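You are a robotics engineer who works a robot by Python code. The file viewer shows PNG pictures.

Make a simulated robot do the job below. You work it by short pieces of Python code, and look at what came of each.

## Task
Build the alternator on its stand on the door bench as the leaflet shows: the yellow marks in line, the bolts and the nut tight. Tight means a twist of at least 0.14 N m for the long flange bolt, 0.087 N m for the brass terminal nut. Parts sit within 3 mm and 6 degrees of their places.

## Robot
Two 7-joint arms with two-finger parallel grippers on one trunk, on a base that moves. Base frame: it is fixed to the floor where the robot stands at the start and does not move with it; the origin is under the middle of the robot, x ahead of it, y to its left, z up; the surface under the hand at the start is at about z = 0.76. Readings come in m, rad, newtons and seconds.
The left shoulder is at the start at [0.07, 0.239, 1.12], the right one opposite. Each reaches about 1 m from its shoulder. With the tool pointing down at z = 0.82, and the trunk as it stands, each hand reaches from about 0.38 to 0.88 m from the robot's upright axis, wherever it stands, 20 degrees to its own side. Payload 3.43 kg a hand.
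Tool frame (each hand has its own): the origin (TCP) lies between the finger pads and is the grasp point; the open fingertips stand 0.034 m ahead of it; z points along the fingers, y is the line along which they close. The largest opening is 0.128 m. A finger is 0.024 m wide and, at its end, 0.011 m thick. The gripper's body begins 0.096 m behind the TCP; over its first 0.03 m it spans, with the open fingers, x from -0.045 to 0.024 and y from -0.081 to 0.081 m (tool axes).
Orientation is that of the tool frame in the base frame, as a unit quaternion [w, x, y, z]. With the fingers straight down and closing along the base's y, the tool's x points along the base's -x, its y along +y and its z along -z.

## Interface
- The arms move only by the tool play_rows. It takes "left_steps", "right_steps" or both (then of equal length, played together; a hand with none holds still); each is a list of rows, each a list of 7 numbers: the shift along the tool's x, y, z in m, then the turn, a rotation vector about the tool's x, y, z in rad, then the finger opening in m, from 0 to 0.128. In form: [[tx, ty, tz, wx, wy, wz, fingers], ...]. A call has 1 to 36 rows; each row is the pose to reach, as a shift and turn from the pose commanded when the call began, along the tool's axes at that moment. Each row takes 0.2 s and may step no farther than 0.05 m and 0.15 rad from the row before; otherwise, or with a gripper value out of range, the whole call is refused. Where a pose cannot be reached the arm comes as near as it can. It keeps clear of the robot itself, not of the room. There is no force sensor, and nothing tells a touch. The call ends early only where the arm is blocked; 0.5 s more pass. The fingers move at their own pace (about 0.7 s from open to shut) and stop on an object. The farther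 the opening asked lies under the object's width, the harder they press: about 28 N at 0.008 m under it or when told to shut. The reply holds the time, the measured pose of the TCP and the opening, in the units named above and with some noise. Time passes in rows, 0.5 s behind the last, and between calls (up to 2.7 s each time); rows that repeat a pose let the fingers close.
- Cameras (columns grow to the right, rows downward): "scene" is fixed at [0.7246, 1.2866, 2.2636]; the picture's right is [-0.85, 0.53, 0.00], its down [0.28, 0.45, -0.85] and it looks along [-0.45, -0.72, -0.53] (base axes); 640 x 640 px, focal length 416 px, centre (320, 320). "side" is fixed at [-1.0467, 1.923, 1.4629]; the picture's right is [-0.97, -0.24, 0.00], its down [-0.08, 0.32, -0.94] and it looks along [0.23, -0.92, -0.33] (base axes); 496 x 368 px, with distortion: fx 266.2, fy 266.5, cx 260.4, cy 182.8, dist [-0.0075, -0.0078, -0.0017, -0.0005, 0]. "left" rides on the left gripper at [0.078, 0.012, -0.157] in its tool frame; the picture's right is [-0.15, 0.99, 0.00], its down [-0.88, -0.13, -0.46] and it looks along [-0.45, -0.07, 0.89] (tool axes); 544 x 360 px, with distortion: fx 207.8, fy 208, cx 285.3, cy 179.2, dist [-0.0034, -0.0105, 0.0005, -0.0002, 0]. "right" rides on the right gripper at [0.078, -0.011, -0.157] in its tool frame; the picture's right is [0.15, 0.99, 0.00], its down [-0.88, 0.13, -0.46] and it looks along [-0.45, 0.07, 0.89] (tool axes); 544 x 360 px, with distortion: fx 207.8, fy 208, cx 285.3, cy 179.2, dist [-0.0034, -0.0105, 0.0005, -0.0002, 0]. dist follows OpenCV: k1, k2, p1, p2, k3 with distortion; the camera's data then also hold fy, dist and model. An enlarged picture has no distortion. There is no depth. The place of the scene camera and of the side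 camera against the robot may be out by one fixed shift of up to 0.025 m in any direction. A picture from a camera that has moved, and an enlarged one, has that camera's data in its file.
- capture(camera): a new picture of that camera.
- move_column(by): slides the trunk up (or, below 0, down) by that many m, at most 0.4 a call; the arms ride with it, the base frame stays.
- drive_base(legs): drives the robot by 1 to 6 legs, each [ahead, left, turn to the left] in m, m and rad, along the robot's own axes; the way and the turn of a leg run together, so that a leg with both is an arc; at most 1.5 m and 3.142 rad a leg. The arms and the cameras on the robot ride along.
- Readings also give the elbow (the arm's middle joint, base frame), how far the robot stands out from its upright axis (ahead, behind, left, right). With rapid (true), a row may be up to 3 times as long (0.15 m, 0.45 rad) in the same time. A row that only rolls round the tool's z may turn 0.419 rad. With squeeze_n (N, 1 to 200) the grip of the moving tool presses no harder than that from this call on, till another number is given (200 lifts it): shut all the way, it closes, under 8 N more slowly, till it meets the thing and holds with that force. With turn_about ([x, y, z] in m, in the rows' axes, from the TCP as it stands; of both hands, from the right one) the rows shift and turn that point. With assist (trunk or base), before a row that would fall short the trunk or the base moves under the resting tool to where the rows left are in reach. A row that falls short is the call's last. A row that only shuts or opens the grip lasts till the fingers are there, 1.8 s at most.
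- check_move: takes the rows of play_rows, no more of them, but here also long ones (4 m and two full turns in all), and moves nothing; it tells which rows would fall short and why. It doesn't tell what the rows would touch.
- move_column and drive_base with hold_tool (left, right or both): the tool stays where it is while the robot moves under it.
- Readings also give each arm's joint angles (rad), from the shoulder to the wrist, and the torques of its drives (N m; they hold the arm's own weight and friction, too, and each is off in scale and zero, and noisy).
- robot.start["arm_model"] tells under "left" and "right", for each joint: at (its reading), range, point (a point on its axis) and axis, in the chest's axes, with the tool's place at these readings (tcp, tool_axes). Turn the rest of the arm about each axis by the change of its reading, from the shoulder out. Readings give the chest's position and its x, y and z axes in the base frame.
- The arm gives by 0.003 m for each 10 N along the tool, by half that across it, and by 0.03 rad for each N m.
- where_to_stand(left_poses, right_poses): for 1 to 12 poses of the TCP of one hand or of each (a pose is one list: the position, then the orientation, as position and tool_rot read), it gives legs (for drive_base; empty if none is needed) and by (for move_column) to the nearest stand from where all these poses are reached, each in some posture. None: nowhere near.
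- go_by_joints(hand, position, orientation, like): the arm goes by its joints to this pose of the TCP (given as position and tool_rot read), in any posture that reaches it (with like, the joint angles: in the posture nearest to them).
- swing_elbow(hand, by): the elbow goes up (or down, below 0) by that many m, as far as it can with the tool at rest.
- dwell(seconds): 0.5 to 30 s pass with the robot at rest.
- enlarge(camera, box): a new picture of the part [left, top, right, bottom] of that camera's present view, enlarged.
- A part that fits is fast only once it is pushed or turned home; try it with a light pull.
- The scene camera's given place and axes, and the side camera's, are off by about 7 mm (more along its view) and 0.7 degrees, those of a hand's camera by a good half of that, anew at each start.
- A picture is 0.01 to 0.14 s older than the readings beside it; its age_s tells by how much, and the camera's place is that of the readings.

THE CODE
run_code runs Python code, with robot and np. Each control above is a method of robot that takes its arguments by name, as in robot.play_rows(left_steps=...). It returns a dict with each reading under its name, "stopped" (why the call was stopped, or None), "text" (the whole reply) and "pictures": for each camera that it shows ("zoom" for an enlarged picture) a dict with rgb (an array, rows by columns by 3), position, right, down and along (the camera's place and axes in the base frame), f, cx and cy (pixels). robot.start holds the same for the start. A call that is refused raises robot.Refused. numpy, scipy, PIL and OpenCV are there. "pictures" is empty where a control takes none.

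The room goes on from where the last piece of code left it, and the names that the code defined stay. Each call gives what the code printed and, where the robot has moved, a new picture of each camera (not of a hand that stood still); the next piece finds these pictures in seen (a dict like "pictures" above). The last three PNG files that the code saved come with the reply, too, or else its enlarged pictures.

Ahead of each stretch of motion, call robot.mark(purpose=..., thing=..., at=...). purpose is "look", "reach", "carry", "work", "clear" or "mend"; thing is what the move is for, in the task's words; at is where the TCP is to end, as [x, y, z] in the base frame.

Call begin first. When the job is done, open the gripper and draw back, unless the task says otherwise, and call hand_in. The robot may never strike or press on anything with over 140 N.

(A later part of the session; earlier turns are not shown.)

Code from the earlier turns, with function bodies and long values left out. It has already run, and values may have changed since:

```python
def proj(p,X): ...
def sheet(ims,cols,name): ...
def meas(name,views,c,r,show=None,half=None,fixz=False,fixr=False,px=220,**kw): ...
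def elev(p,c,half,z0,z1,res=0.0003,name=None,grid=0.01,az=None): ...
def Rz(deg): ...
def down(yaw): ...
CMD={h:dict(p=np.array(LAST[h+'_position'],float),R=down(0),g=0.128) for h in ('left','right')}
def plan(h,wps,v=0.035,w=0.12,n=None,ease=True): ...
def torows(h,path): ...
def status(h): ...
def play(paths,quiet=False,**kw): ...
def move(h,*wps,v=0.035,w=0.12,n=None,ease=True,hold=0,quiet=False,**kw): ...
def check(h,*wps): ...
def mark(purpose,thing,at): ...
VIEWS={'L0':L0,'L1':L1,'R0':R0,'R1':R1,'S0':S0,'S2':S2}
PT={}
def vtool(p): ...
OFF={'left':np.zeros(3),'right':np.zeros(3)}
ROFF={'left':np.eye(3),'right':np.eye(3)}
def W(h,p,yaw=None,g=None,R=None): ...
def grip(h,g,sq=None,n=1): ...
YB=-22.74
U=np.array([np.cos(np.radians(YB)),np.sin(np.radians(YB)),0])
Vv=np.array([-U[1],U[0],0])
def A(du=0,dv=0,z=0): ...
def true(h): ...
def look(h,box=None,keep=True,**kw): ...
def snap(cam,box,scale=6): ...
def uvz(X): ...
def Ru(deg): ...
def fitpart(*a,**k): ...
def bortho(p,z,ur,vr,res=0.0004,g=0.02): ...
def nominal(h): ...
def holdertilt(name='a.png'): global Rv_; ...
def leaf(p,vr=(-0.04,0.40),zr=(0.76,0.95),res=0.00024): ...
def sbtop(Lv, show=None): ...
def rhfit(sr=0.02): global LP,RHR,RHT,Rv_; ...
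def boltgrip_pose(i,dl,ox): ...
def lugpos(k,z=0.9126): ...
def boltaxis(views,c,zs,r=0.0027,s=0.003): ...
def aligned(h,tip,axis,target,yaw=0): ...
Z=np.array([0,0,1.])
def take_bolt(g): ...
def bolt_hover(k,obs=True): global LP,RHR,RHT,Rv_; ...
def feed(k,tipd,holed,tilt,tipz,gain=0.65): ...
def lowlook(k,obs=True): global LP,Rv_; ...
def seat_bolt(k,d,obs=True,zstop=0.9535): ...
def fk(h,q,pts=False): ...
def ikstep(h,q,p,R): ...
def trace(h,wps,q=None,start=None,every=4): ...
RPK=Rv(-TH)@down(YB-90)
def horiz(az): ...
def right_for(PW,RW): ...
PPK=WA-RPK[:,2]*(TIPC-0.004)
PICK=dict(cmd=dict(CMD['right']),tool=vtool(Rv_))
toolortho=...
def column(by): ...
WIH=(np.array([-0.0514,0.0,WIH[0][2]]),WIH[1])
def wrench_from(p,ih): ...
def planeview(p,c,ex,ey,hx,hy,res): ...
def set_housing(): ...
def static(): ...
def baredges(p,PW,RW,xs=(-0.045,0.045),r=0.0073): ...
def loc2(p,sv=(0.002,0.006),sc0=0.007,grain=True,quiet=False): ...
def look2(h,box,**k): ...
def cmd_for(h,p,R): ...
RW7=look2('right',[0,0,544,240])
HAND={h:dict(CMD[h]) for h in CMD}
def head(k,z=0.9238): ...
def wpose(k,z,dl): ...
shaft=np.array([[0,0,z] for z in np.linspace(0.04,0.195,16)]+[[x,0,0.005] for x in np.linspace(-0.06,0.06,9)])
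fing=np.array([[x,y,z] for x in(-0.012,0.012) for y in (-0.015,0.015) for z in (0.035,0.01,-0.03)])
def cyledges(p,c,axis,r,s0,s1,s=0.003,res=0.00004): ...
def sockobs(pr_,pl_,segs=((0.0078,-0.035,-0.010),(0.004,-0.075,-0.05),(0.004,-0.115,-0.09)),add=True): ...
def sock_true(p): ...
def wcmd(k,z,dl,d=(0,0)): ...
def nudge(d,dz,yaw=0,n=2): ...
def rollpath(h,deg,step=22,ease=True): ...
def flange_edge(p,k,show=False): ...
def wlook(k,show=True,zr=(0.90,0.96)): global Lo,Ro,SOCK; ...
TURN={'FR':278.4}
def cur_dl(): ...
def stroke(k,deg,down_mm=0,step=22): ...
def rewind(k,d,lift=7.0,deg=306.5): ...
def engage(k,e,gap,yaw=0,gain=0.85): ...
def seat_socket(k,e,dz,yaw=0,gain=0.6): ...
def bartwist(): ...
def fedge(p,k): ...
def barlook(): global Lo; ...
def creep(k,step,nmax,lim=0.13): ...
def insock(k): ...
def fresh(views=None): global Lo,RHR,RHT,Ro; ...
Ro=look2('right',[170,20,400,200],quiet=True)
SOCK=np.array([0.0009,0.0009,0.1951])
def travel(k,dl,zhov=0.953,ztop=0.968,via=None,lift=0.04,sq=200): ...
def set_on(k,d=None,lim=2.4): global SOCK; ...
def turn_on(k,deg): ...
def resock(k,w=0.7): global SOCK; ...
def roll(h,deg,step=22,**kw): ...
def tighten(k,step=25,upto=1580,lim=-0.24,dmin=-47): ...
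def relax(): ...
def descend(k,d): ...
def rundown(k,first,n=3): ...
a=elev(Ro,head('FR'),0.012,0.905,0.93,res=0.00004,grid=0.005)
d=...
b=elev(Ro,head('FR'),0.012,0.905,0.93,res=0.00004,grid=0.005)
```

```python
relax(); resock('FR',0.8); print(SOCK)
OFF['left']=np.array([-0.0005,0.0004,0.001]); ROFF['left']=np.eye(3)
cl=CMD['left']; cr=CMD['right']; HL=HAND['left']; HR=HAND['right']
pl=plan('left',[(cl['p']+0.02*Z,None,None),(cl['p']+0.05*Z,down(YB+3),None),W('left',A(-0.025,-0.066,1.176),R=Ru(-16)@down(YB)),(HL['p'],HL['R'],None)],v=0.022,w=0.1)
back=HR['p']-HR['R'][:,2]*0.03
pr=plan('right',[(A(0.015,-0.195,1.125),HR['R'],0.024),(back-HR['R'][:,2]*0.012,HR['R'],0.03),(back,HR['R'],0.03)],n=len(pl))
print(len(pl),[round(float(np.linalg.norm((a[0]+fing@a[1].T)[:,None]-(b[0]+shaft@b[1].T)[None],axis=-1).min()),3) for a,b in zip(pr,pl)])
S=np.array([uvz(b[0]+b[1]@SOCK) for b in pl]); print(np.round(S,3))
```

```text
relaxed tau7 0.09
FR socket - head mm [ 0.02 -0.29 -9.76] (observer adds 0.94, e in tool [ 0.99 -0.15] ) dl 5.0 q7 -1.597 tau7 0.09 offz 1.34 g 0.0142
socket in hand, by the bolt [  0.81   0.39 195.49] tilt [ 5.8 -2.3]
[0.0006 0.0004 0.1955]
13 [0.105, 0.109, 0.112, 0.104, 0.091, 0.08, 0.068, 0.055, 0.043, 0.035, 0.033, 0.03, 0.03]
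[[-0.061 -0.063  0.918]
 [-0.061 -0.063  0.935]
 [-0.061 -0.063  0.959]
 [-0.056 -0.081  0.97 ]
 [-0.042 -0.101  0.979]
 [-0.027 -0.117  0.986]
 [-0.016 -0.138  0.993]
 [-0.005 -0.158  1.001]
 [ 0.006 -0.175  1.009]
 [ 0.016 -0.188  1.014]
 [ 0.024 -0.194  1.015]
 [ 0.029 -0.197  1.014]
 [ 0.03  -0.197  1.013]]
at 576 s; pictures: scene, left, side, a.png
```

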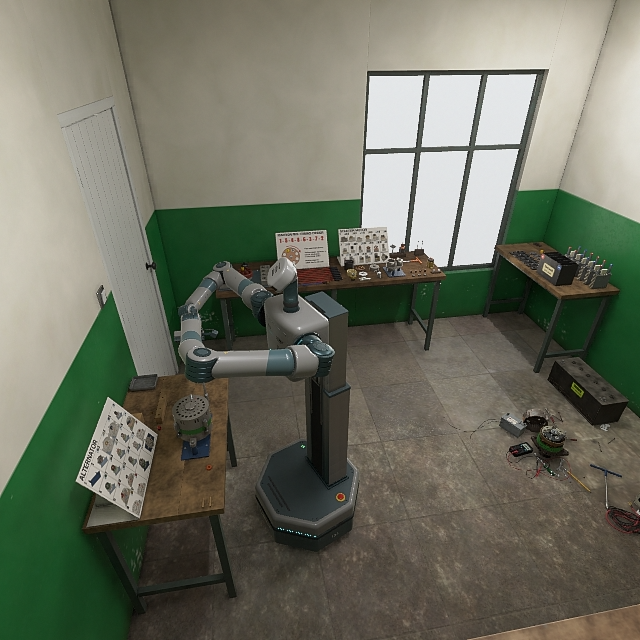

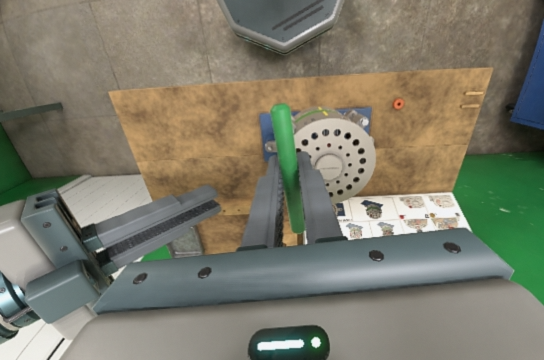

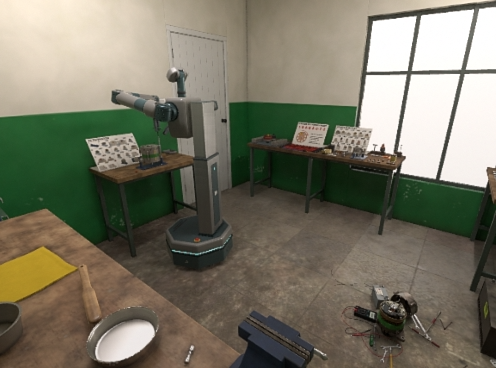

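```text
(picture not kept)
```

```python
pr=pr+[(back+(HR['p']-back)*f,HR['R'],0.028) for f in (0.3,0.65,0.92,1.0)]
mark('carry','T-wrench',HL['p'])
play({'left':pl,'right':pr})
RW9=look2('right',[0,0,544,240]); LW5=look2('left',[0,0,544,260])
tl,Rl=vtool(LW5); tr,Rr_=vtool(RW9)
ax=Rl@(SOCK-np.array([0.0002,0,0.0053])); ax/=np.linalg.norm(ax); PW=tl+Rl@np.array([0.0002,0,0.0053])
print('bar centre in right tool',np.round(Rr_.T@(PW-tr)*1e3,2),'wanted',np.round(WIH[0]*1e3,2),'axis',np.round(Rr_.T@ax*1e3,1),'wanted',np.round(WIH[1][:,2]*1e3,1),'bar',np.round(Rr_.T@Rl[:,0],3),np.round(WIH[1][:,0],3))
sheet([toolortho(RW7,0.0305,(-0.07,0.14),(-0.03,0.03)),toolortho(RW9,0.0305,(-0.07,0.14),(-0.03,0.03))],1,'a.png')
```

```text
left p [ 0.5094 -0.2057  1.1519] yaw -22.5 err mm [-1.2  0.5  1. ] mrad [-0.4  3.2  0.3] g 0.0142 
   q [ 1.46  0.15 -1.31  1.62 -1.27  1.14 -2.13] tau [28.43, -2.31, 11.06, 0.71, 0.49, -1.03, 0.1] elbow [0.4973, 0.2735, 1.2406]
right p [ 0.4873 -0.261   1.1344] yaw 70.6 err mm [-2.1  1.6  0.6] mrad [-0.2 -3.7  4.5] g 0.0279 
   q [ 1.71  1.36 -1.65  2.22 -1.12  0.9   2.66] tau [12.02, -1.32, 7.37, -1.65, 0.3, -0.54, 0.13] elbow [0.19, -0.6517, 1.2924]
right_384 25 circles med px 0.13 40 grain med mm 0.26 d [-2.36 -0.43  1.71 -0.17 -1.19 -0.9 ]
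right true [ 0.4875 -0.2629  1.1347] yaw 70.51 off mm [-1.91 -0.31  0.82] mrad [-1.8 -4.5  2.3] reading-true [-0.23  1.9  -0.26]
left_385 28 circles med px 0.21 187 grain med mm 0.14 d [-1.    0.22  0.87  0.59 -2.37 -0.01]
left true [ 0.5098 -0.2052  1.1519] yaw -22.52 off mm [-0.78  0.98  0.96] mrad [-0.   1.6  0.6] reading-true [-0.41 -0.46  0.  ]
bar centre in right tool [-50.66  -0.58  31.42] wanted [-51.4    0.    30.43] axis [1000.     4.8    0.6] wanted [1000.    -4.8    2.1] bar [-0.003  0.997  0.077] [0.005 0.997 0.082]
at 580 s; pictures: scene, right, left, side, a.png
```

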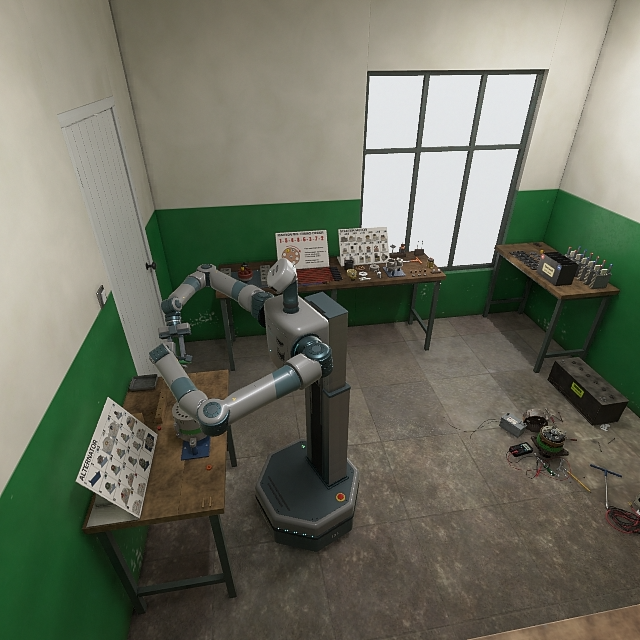

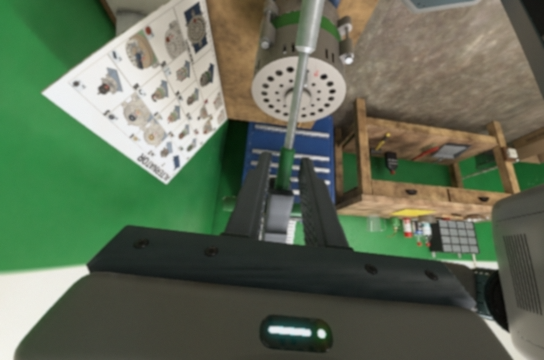

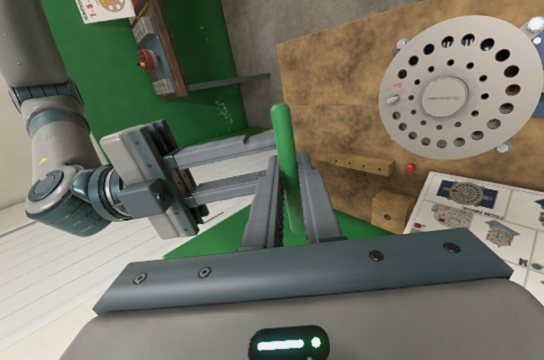

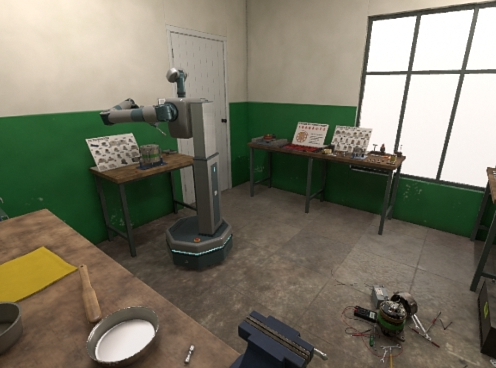

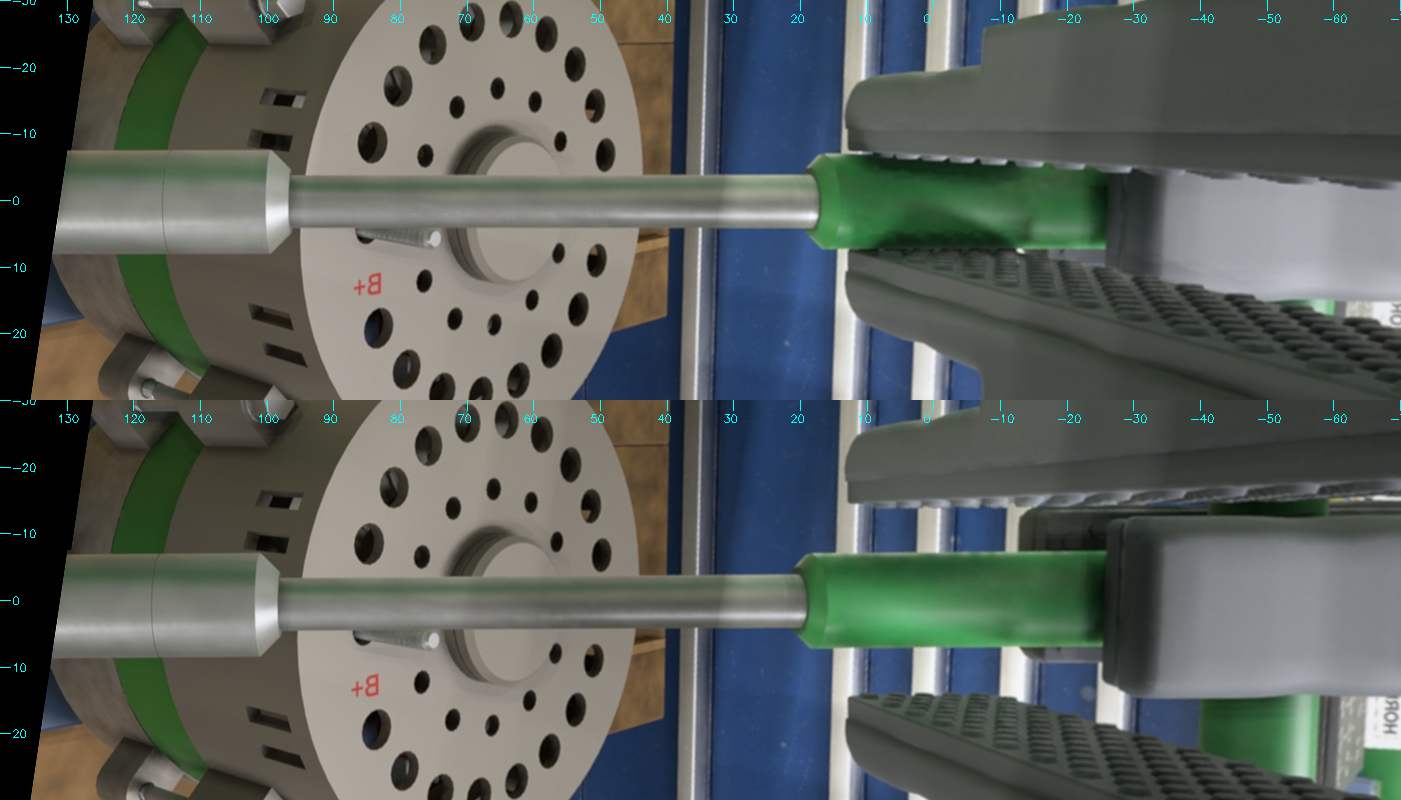

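```python
a=robot.capture(camera='right')['pictures']['right']['rgb']; b=robot.capture(camera='left')['pictures']['left']['rgb']
from PIL import Image
Image.fromarray(np.hstack([a,b])).save('a.png')
print(HAND, PICK, PPK)
```

```text
{'left': {'p': array([ 0.5106, -0.2062,  1.1509]), 'R': array([[-0.9222,  0.2712, -0.2756],
       [ 0.3867,  0.6504, -0.6538],
       [ 0.0019, -0.7095, -0.7047]]), 'g': 0.0}, 'right': {'p': array([ 0.4894, -0.2626,  1.1338]), 'R': array([[-0.2782, -0.9402,  0.1967],
       [-0.652 ,  0.3352,  0.6801],
       [-0.7054,  0.061 , -0.7062]]), 'g': 0.0}} {'cmd': {'p': array([ 0.6801, -0.5311,  0.7953]), 'R': array([[ 0.3866,  0.9188,  0.0804],
       [ 0.9223, -0.3851, -0.0337],
       [-0.    ,  0.0872, -0.9962]]), 'g': 0.0}, 'tool': (array([ 0.6794, -0.53  ,  0.7965]), array([[ 0.3908,  0.9173,  0.076 ],
       [ 0.9205, -0.3897, -0.0296],
       [ 0.0024,  0.0815, -0.9967]]))} [ 0.6793 -0.5293  0.7966]
at 580 s; pictures: a.png
```

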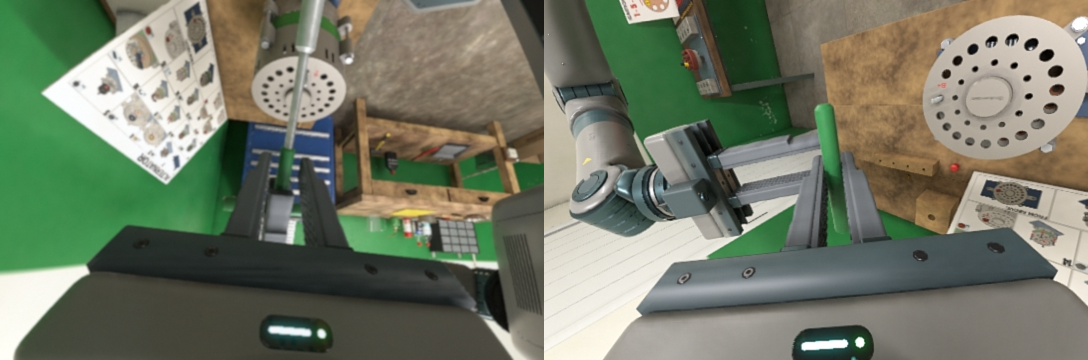

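```python
import glob
print(sorted(glob.glob('*.png'))[:80])
print([ (k,v['cam']) for k,v in VIEWS.items()][:80])
r=robot.enlarge(camera='right',box=[30,0,240,190]); Image.fromarray(r['pictures']['zoom']['rgb']).save('a.png'); print(r['pictures']['zoom']['rgb'].shape)
```

```text
['a.png', 'b.png', 'c.png']
[('L0', 'left'), ('L1', 'left'), ('R0', 'right'), ('R1', 'right'), ('S0', 'scene'), ('S2', 'scene'), ('L2', 'left'), ('right_1', 'right'), ('left_2', 'left'), ('left_3', 'left'), ('left_8', 'left'), ('right_9', 'right'), ('left_10', 'left'), ('left_11', 'left'), ('right_12', 'right'), ('S3', 'scene'), ('left_13', 'left'), ('left_16', 'left'), ('left_20', 'left'), ('left_36', 'left'), ('right_37', 'right'), ('right_38', 'right'), ('right_50', 'right'), ('right_61', 'right'), ('right_70', 'right'), ('left_71', 'left'), ('right_95', 'right')]
(358, 544, 3)
at 580 s; pictures: a.png
```

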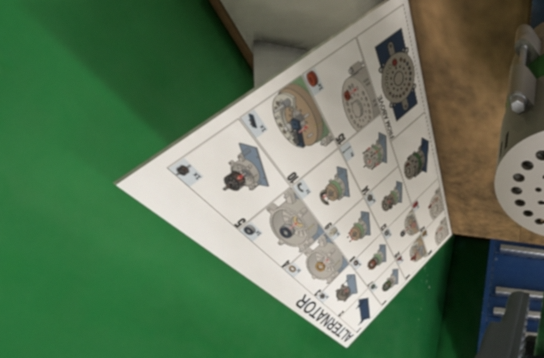

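```python
ey=(0.59*U+Z); ey/=np.linalg.norm(ey)
def leaf(p,v0,v1,s0,s1,res=0.0003):
    c=A(0.182,(v0+v1)/2,0.764)+ey*(s0+s1)/2
    return planeview(p,c,-Vv,ey,(v1-v0)/2,(s1-s0)/2,res)
ims=[]
for k,v in VIEWS.items():
    X=np.array([A(0.182,vv,0.764)+ey*s for vv in(-0.03,0.25) for s in (0.0,0.12)])
    uv=proj(v,X); H,Wd=v['rgb'].shape[:2]
    ins=((uv[:,0]>0)&(uv[:,0]<Wd)&(uv[:,1]>0)&(uv[:,1]<H)).sum()
    print(k,v['rgb'].shape,ins,np.round(np.linalg.norm(uv[0]-uv[2])),np.round(np.linalg.norm(uv[0]-uv[1])))
p1=snap('right',[140,60,240,200]); p2=snap('left',[410,160,544,280]); 
sheet([leaf(p1,-0.04,0.30,-0.005,0.17),leaf(p2,-0.04,0.30,-0.005,0.17)],1,'a.png')
```

```text
L0 (1798, 2785, 3) 4 611.0 269.0
L1 (1691, 2798, 3) 2 1064.0 594.0
R0 (1690, 2703, 3) 3 543.0 280.0
R1 (1690, 2703, 3) 3 543.0 280.0
S0 (1147, 1026, 3) 4 324.0 144.0
S2 (1147, 784, 3) 4 324.0 144.0
L2 (1203, 1697, 3) 1 1285.0 836.0
right_1 (1690, 2051, 3) 3 542.0 280.0
left_2 (1397, 2023, 3) 2 970.0 480.0
left_3 (1397, 2023, 3) 1 1090.0 574.0
left_8 (1474, 2246, 3) 1 1582.0 779.0
right_9 (1690, 2051, 3) 3 542.0 280.0
left_10 (1083, 1697, 3) 1 1685.0 865.0
left_11 (1474, 2246, 3) 1 1027.0 521.0
right_12 (1690, 2051, 3) 3 542.0 280.0
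S3 (935, 784, 3) 4 324.0 144.0
left_13 (1083, 1697, 3) 1 1678.0 866.0
left_16 (1474, 2246, 3) 1 1033.0 524.0
left_20 (1215, 2206, 3) 0 954.0 633.0
left_36 (1734, 3726, 3) 3 849.0 375.0
right_37 (1690, 2703, 3) 3 542.0 280.0
right_38 (1603, 2380, 3) 4 809.0 279.0
right_50 (1542, 2380, 3) 1 721.0 506.0
right_61 (1542, 2380, 3) 0 582.0 533.0
right_70 (1336, 1967, 3) 2 745.0 469.0
left_71 (1734, 2723, 3) 3 848.0 375.0
right_95 (1627, 2608, 3) 4 499.0 347.0
at 580 s; pictures: a.png
```

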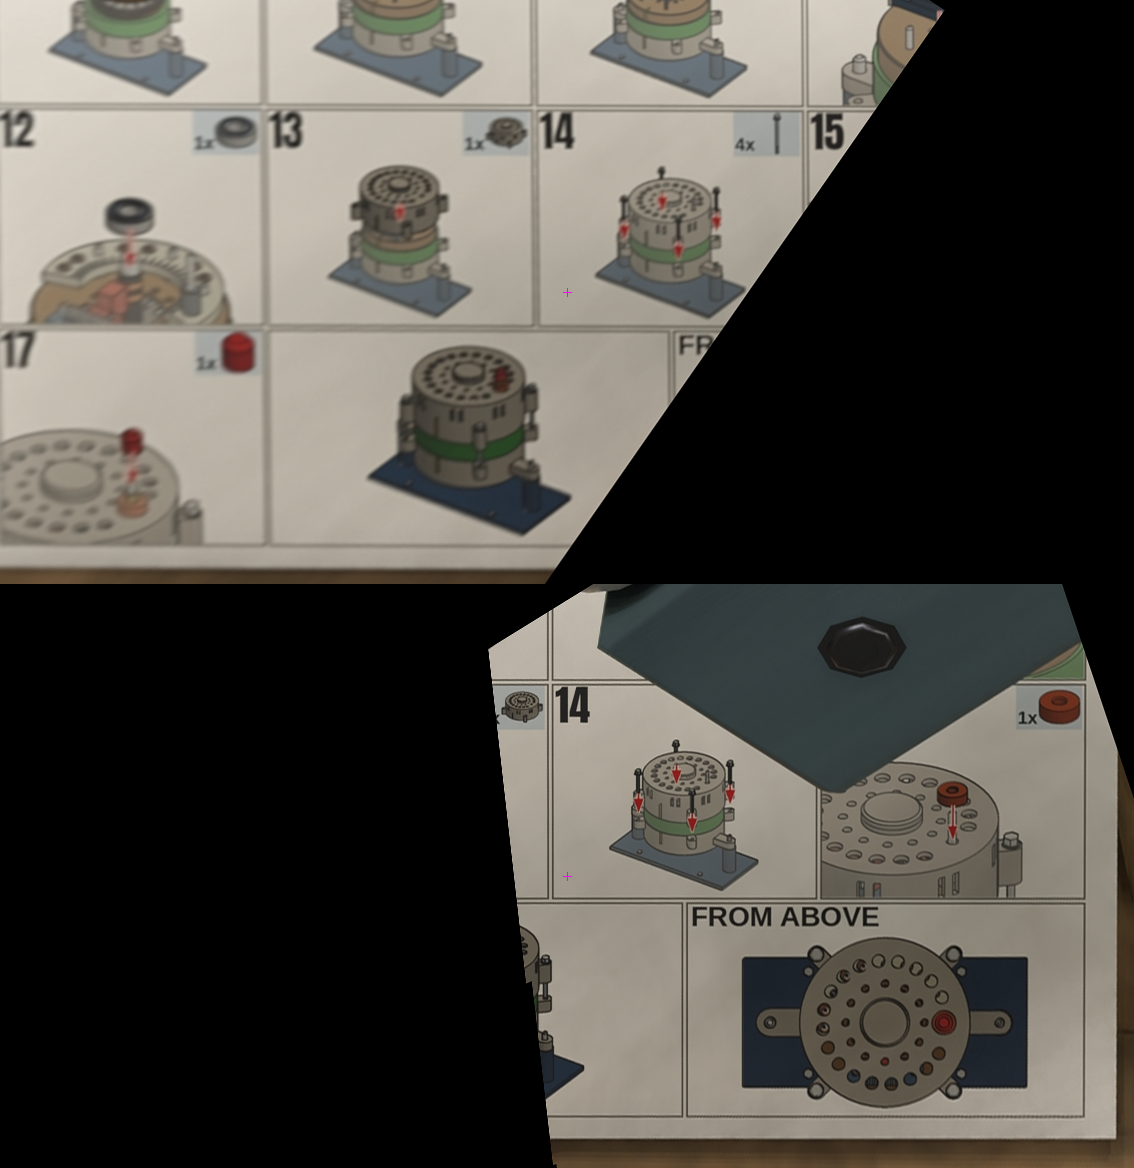

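```python
ims=[leaf(VIEWS[k],0.13,0.40,-0.005,0.145,res=0.0003) for k in ['L1','L2','left_8','left_36']]
sheet(ims,2,'a.png')
```

```text
at 580 s; pictures: a.png
```

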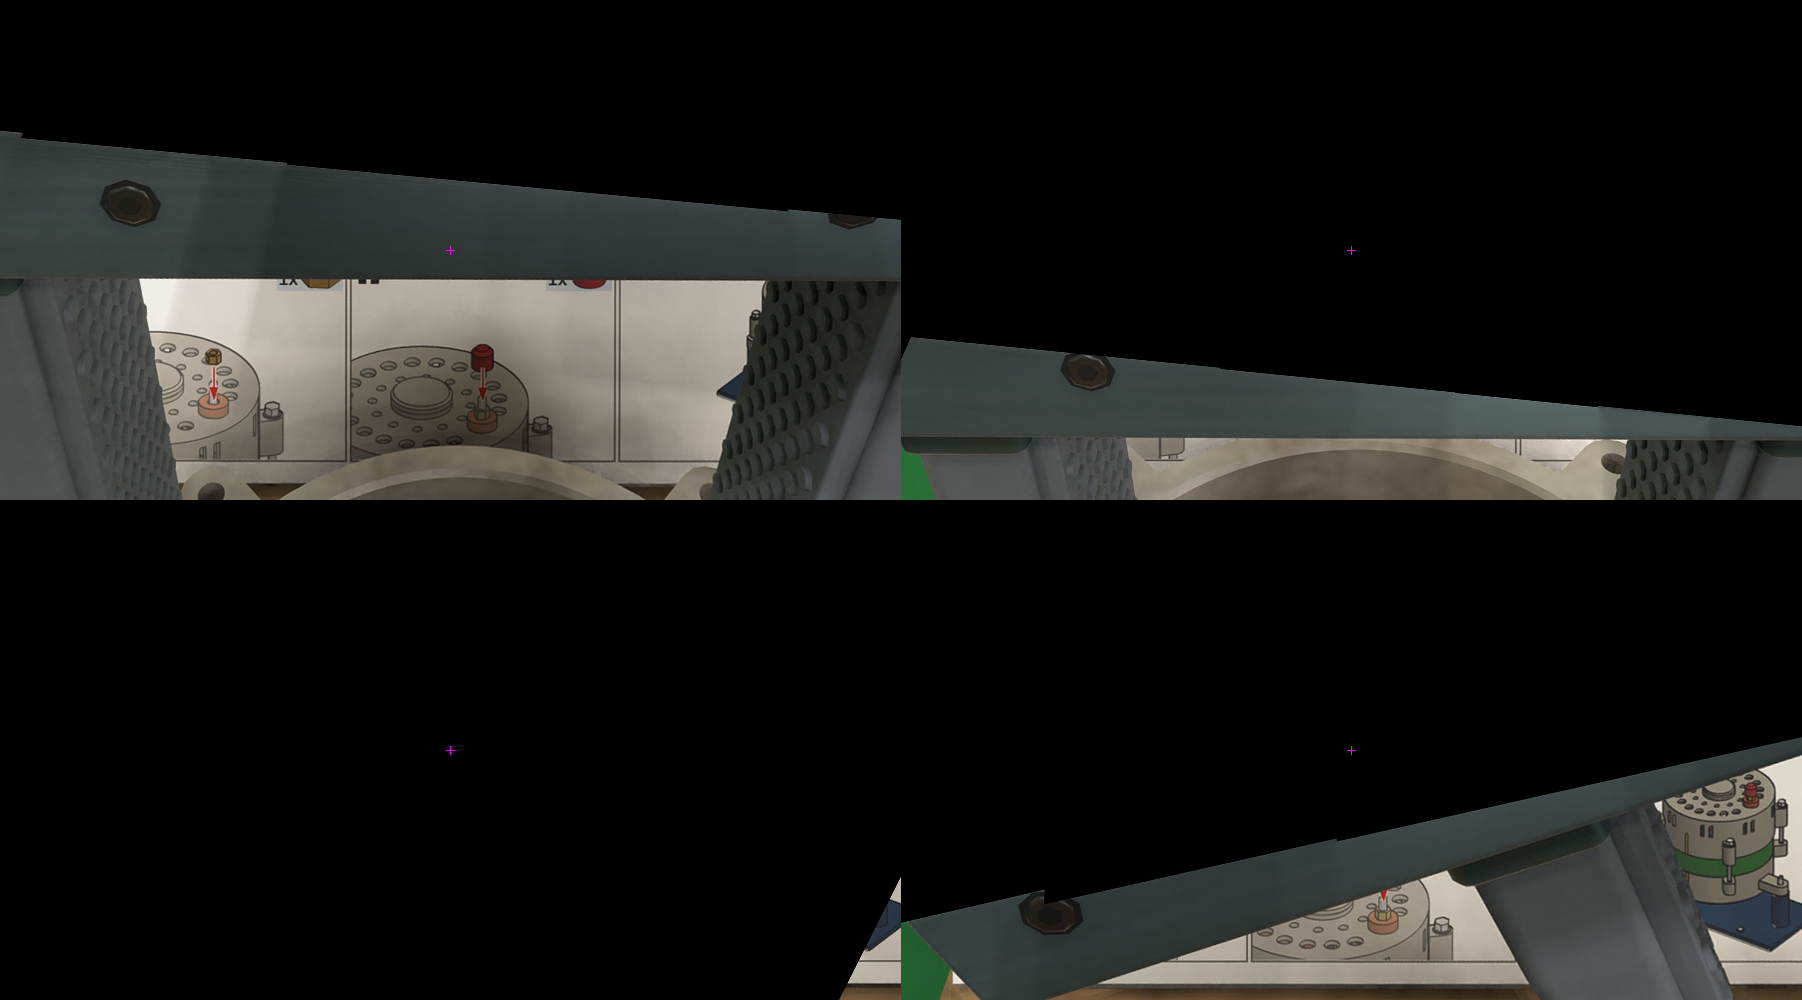

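```python
c=CMD['right']; zt=c['R'][:,2]
mark('reach','socket wrench',true('right')+0.001*zt)
play({'right':[(c['p']+0.001*zt,c['R'],0.02)]},quiet=True)
grip('right',0,sq=200,n=1)
status('right'); status('left')
```

```text
right opening 0.0133 t 581.3
right p [ 0.4886 -0.2603  1.1334] yaw 70.6 err mm [-1.   1.6  0.3] mrad [ 1.9 -2.2  3.6] g 0.0133 
   q [ 1.71  1.36 -1.65  2.21 -1.12  0.9   2.65] tau [11.61, -0.28, 7.5, -1.82, -0.12, -0.86, 0.2] elbow [0.1913, -0.6506, 1.2927]
left p [ 0.5096 -0.2058  1.1516] yaw -22.5 err mm [-1.   0.4  0.7] mrad [-0.8  1.4  1.1] g 0.0142 
   q [ 1.46  0.15 -1.31  1.62 -1.27  1.14 -2.13] tau [28.97, -2.04, 10.54, 1.52, 0.72, -0.9, 0.1] elbow [0.4973, 0.2735, 1.2406]
at 581 s; pictures: scene, right, side
```

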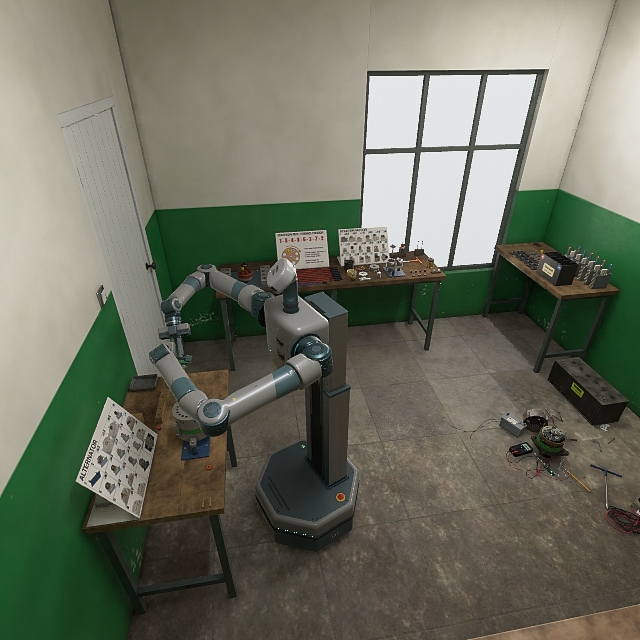

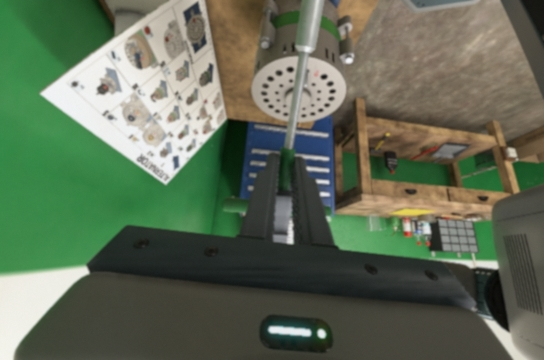

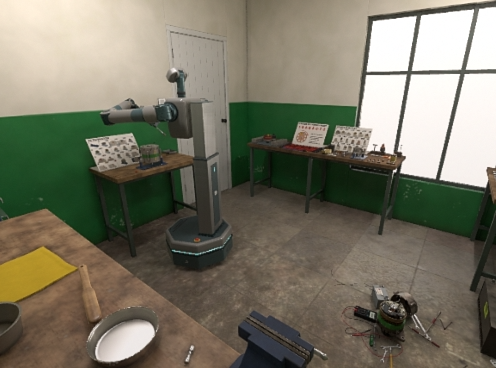

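```python
c=CMD['left']; zt=c['R'][:,2]
WO=np.array(PT['orangeI']['c']); print(WO,uvz(WO),PT['orangeI'].get('r'))
RET=c['p']-0.055*zt
print(check('left',(RET,c['R']),W('left',A(0.0,0.07,1.17),R=Ru(-25)@down(YB))[:2],W('left',[WO[0],WO[1],0.865+0.16],YB)[:2]))
mark('clear','socket wrench',RET+OFF['left'])
grip('left',0.03)
move('left',(RET,None,None),v=0.025)
```

```text
[0.5187 0.0598 0.766 ] [-0.0643  0.1897  0.766 ] 0.003441208028740623
every row is in reach
None
left opening 0.0304 t 581.9
left p [ 0.5234 -0.1701  1.1923] yaw -22.5 err mm [-2.4  0.2  2.6] mrad [-0.2  4.2 -2.2] g 0.0304 
   q [ 1.5   0.21 -1.25  1.62 -1.2   1.21 -2.16] tau [28.62, -0.91, 10.55, -0.47, 0.58, -0.55, 0.07] elbow [0.4966, 0.2969, 1.2631]
at 583 s; pictures: scene, left, side
```

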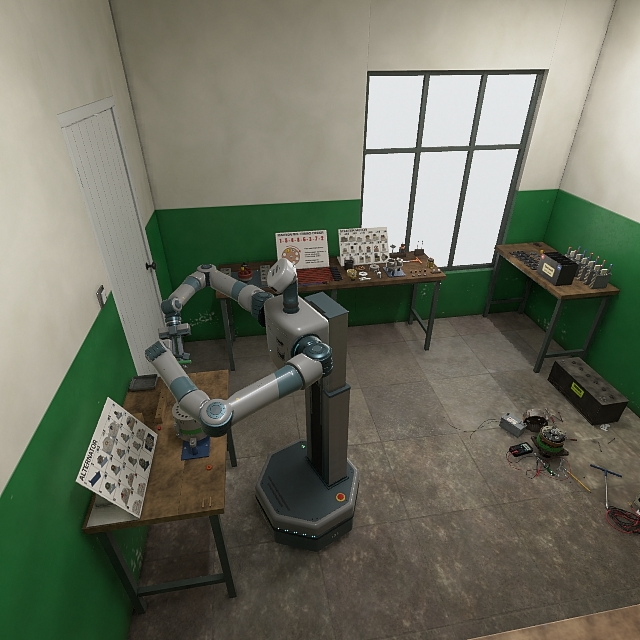

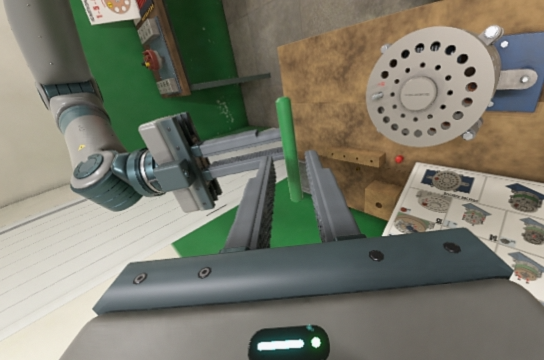

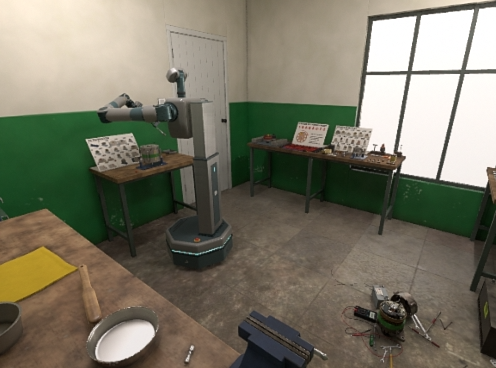

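```python
RW=[W('right',A(0.085,-0.185,1.115),R=Ru(25)@Rz(-138)@RPK),W('right',A(0.17,-0.255,1.06),R=Ru(5)@Rz(-80)@RPK),W('right',A(0.245,-0.285,1.01),R=Rz(-30)@RPK),(PICK['cmd']['p']+0.195*Z-0.005*U,RPK,None)]
LW=[W('left',A(0.0,0.09,1.16),R=Ru(-25)@down(YB)),W('left',[WO[0],WO[1],0.85+0.16],YB,g=0.036)]
pr=plan('right',RW,v=0.035,w=0.125); pl=plan('left',LW,v=0.03,w=0.1,n=len(pr))
print(len(pr),len(pl))
print(robot.check_move(right_steps=torows('right',pr),left_steps=torows('left',pl))['text'][:600])
# wrench ends along the path, bench frame
for p,R,g in pr[::2]+pr[-1:]:
    print(np.round(uvz(p),3),'socket',np.round(uvz(p+R@np.array([0.14,0,0.014])),3),'bar',np.round(uvz(p+R@np.array([-0.051,0.06,0.031])),3),np.round(uvz(p+R@np.array([-0.051,-0.06,0.031])),3),'cam',np.round(uvz(p+R@np.array([0.097,0,-0.17])),3))
```

```text
33 33
every row is in reach
[ 0.034 -0.119  1.133] socket [ 0.034 -0.21   1.025] bar [-0.029 -0.065  1.15 ] [ 0.091 -0.058  1.143] cam [ 0.049 -0.307  1.186]
[ 0.04  -0.128  1.132] socket [ 0.054 -0.222  1.028] bar [-0.028 -0.079  1.142] [ 0.091 -0.061  1.142] cam [ 0.067 -0.312  1.194]
[ 0.053 -0.145  1.128] socket [ 0.093 -0.243  1.036] bar [-0.023 -0.107  1.127] [ 0.091 -0.07   1.137] cam [ 0.101 -0.316  1.21 ]
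[ 0.069 -0.165  1.122] socket [ 0.138 -0.262  1.046] bar [-0.011 -0.142  1.108] [ 0.092 -0.084  1.127] cam [ 0.135 -0.316  1.227]
[ 0.086 -0.184  1.114] socket [ 0.179 -0.273  1.057] bar [ 0.006 -0.176  1.089] [ 0.095 -0.1    1.114] cam [ 0.162 -0.312  1.241]
[ 0.105 -0.202  1.105] socket [ 0.22  -0.27   1.061] bar [ 0.027 -0.216  1.075] [ 0.093 -0.119  1.097] cam [ 0.199 -0.299  1.246]
[ 0.124 -0.22   1.092] socket [ 0.254 -0.263  1.059] bar [ 0.054 -0.253  1.059] [ 0.095 -0.142  1.078] cam [ 0.228 -0.284  1.245]
[ 0.145 -0.236  1.078] socket [ 0.283 -0.253  1.055] bar [ 0.085 -0.285  1.044] [ 0.101 -0.167  1.056] cam [ 0.249 -0.267  1.24 ]
[ 0.165 -0.25   1.063] socket [ 0.305 -0.236  1.049] bar [ 0.12  -0.314  1.031] [ 0.109 -0.195  1.034] cam [ 0.263 -0.245  1.233]
[ 0.185 -0.262  1.049] socket [ 0.318 -0.217  1.038] bar [ 0.157 -0.335  1.019] [ 0.118 -0.221  1.017] cam [ 0.273 -0.229  1.221]
[ 0.205 -0.271  1.034] socket [ 0.325 -0.198  1.023] bar [ 0.194 -0.349  1.005] [ 0.132 -0.247  1.   ] cam [ 0.282 -0.216  1.206]
[ 0.227 -0.278  1.02 ] socket [ 0.325 -0.178  1.007] bar [ 0.236 -0.358  0.992] [ 0.15  -0.274  0.984] cam [ 0.285 -0.202  1.19 ]
[ 0.25  -0.285  1.008] socket [ 0.318 -0.162  0.994] bar [ 0.281 -0.359  0.982] [ 0.176 -0.303  0.972] cam [ 0.283 -0.193  1.177]
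[ 0.274 -0.289  0.999] socket [ 0.316 -0.156  0.985] bar [ 0.318 -0.357  0.974] [ 0.204 -0.321  0.963] cam [ 0.288 -0.192  1.169]
[ 0.292 -0.291  0.994] socket [ 0.313 -0.153  0.98 ] bar [ 0.346 -0.351  0.968] [ 0.228 -0.334  0.958] cam [ 0.291 -0.193  1.163]
[ 0.303 -0.292  0.991] socket [ 0.31  -0.153  0.977] bar [ 0.363 -0.346  0.966] [ 0.244 -0.341  0.955] cam [ 0.293 -0.195  1.161]
[ 0.308 -0.293  0.99 ] socket [ 0.309 -0.153  0.976] bar [ 0.371 -0.344  0.965] [ 0.251 -0.344  0.954] cam [ 0.293 -0.196  1.16 ]
[ 0.308 -0.293  0.99 ] socket [ 0.309 -0.153  0.976] bar [ 0.371 -0.344  0.965] [ 0.251 -0.344  0.954] cam [ 0.293 -0.196  1.16 ]
at 583 s; pictures: scene, side
```

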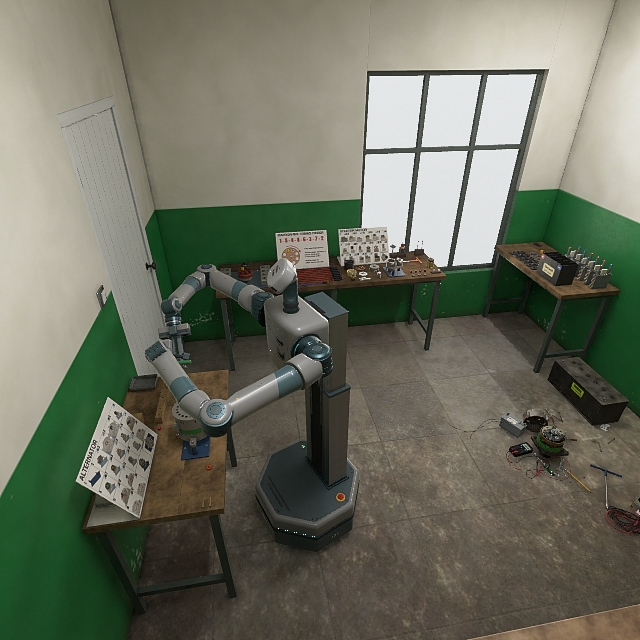

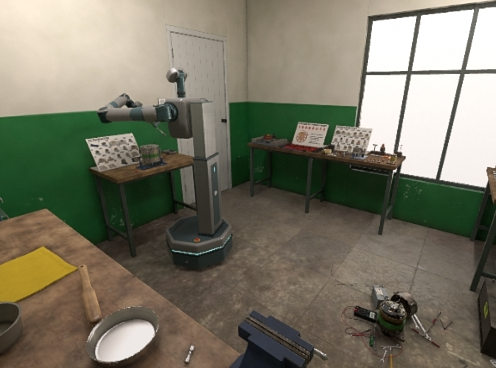

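```python
mark('carry','socket wrench',RW[-1][0]+OFF['right'])
r=play({'right':pr,'left':pl}); print(r['stopped'])
```

```text
right p [ 0.6738 -0.5277  0.9909] yaw -112.8 err mm [-1.7  1.5  0.6] mrad [ 0.4  0.6 -0.7] g 0.0133 
   q [ 1.57  1.02 -1.72  1.33 -1.59  1.36 -0.86] tau [23.18, 2.41, 8.49, -1.19, -0.21, 0.04, 0.09] elbow [0.321, -0.5876, 1.2806]
left p [0.5173 0.0601 1.0117] yaw -22.6 err mm [-2.2  1.3  2.7] mrad [-2.4 -1.6  2.5] g 0.0364 
   q [ 1.55  0.45 -1.64  1.99 -1.62  1.5  -1.99] tau [25.66, -1.52, 9.67, -0.87, 0.09, 0.06, -0.02] elbow [0.4718, 0.3967, 1.2725]
None
at 591 s; pictures: scene, right, left, side
```

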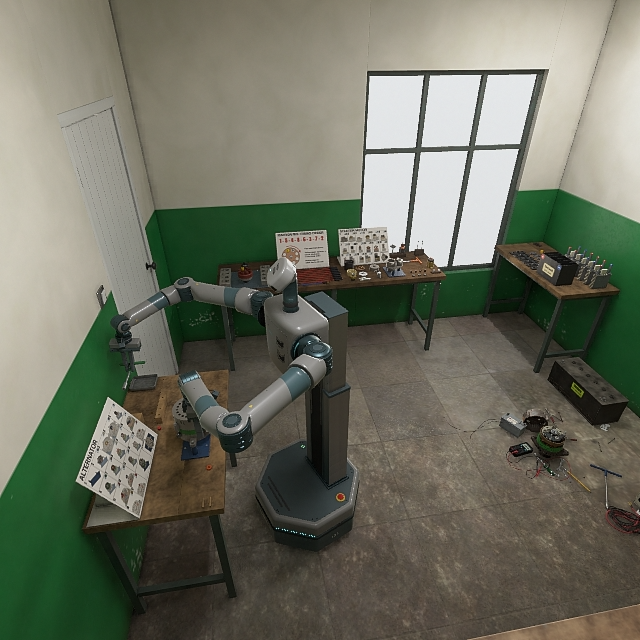

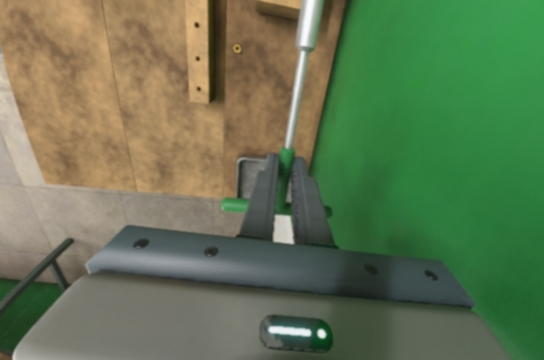

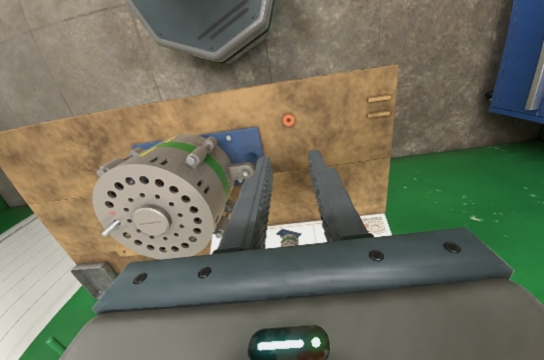

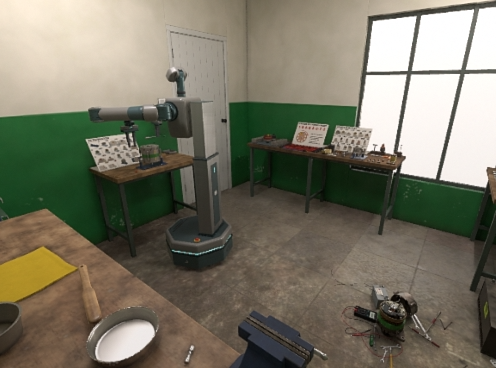

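```python
pLst=look2('left',[40,60,420,280])
mark('carry','socket wrench',true('right')-0.16*Z)
column(-0.16); UP=0
nominal('left'); nominal('right')
pR=look('right',[100,0,460,240],keep=False)
pL=look('left',[100,0,460,240],keep=False)
print(uvz(true('right')),uvz(PPK),uvz(true('left')))
```

```text
left_386 32 circles med px 0.33 233 grain med mm 0.19 d [ 0.27 -0.52  1.32 -1.16 -0.81 -0.26]
left true [0.5179 0.0596 1.0107] yaw -22.51 off mm [-1.58  0.85  1.68] mrad [-4.3 -4.2  4. ] reading-true [-0.6   0.48  0.98]
t: 593.3
left_position: [0.5172, 0.0607, 0.851]
left_tool_rot: [0.0, 0.196, 0.981, -0.001]
left_gripper_width: 0.0364
left_joint angles: [1.571, 0.449, -1.655, 1.99, -1.609, 1.492, -1.993]
left_joint torques: [25.82, -0.87, 9.09, -0.43, -0.1, -0.04, -0.08]
left_elbow: [0.4712, 0.3968, 1.1184]
right_position: [0.6737, -0.5276, 0.8329]
right_tool_rot: [0.036, 0.832, 0.553, 0.024]
right_gripper_width: 0.0133
right_joint angles: [1.607, 1.016, -1.772, 1.328, -1.571, 1.344, -0.857]
right_joint torques: [22.06, 0.46, 8.43, -2.2, -0.08, -0.11, 0.05]
right_elbow: [0.324, -0.587, 1.1273]
trunk travel left (down, up): [-0.6, 0.34]
robot x, y, heading: [0.0002, 0.0007, 0.005]
stands out: [0.735, 0.299,
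right_387 0 circles med px 0.00 out [] 70 grain med mm 0.14 d [-0.42 -0.24 -0.24  0.59 -1.55 -1.21]
right true [ 0.6742 -0.5265  0.8328] yaw -112.73 off mm [-1.36  2.72  2.55] mrad [ 0.2 -0.4  0.2] reading-true [-0.48 -1.11  0.07]
left_388 1 circles med px 0.15 out [] 101 grain med mm 0.18 d [-0.3   0.24  0.62 -0.29 -0.19 -0.71]
left true [0.5182 0.0598 0.8511] yaw -22.50 off mm [-1.31  1.01  2.02] mrad [-2.6 -1.7  4.2] reading-true [-0.96  0.92 -0.06]
[ 0.3057 -0.2909  0.8328] [ 0.3116 -0.2915  0.7966] [-0.0648  0.1895  0.8511]
at 593 s; pictures: scene, right, left, side, a.png
```

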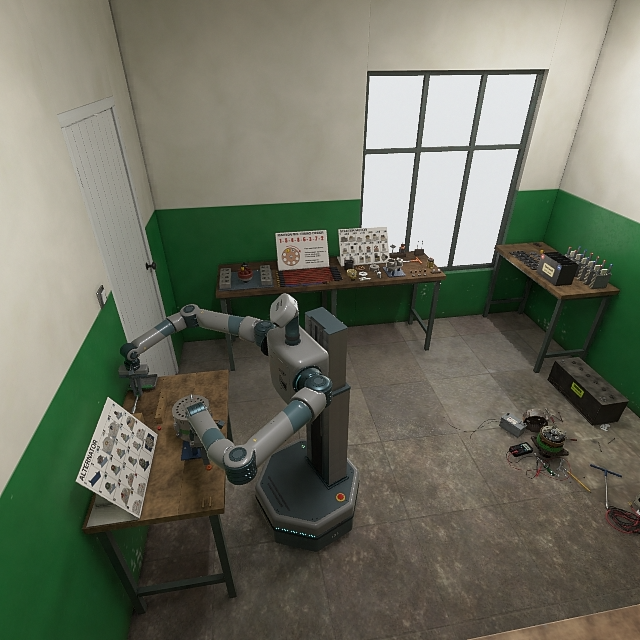

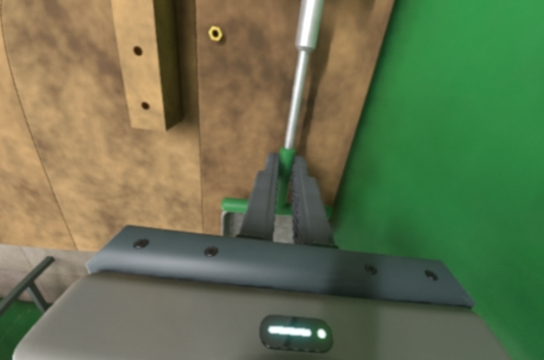

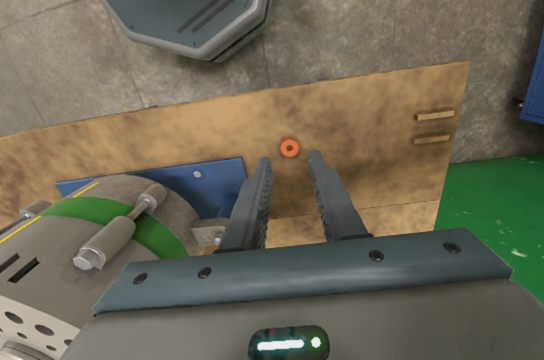

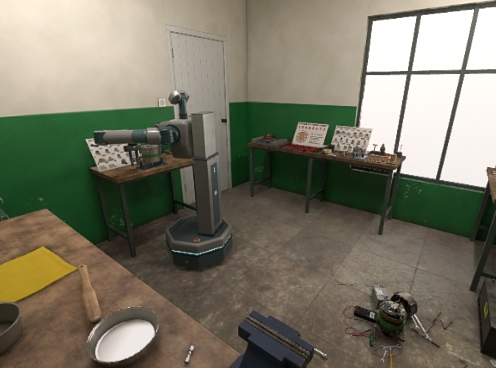

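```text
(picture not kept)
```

```python
NU=np.array(PT['nutI']['c']); print(NU,uvz(NU),PT['nutI'].get('r'))
sh=[]
cW,rW=meas('oI',[pL],WO,0.00344,sh,sc=0.001,sr=0.0003,px=400,half=0.016)
cO,rO=meas('oO',[pL],WO,0.011,sh,sc=0.001,sr=0.0003,px=400,half=0.016)
cN,rN=meas('nI',[pR],NU,PT['nutI']['r'],sh,sc=0.001,sr=0.0003,px=400,half=0.01)
sh.append(bortho(pR,0.7654,(0.2242,0.2442),(-0.1977,-0.1777),res=0.00005,g=0.005))
sheet(sh,4,'a.png')
Image.fromarray(toolortho(pR,0.0304,(-0.07,0.16),(-0.07,0.07),res=0.0002)).save('b.png')
print(uvz(cW),uvz(cO),uvz(cN))
q=robot.enlarge(camera='left',box=[0,160,150,260]); Image.fromarray(q['pictures']['zoom']['rgb']).save('c.png')
```

```text
[ 0.6481 -0.4037  0.7654] [ 0.2342 -0.1877  0.7654] 0.002873219865757308
oI         [0.5187 0.0598 0.766 ] r=3.50 (0.00 -0.00 r3.50 f1.0)
oO         [0.5189 0.0597 0.766 ] r=10.96 (-0.00 -0.00 r10.96 f0.9)
nI         [ 0.6482 -0.4036  0.7654] r=3.05 (0.00 -0.00 r3.05 f1.0)
[-0.0643  0.1897  0.766 ] [-0.0641  0.1897  0.766 ] [ 0.2343 -0.1876  0.7654]
at 593 s; pictures: a.png, b.png, c.png
```

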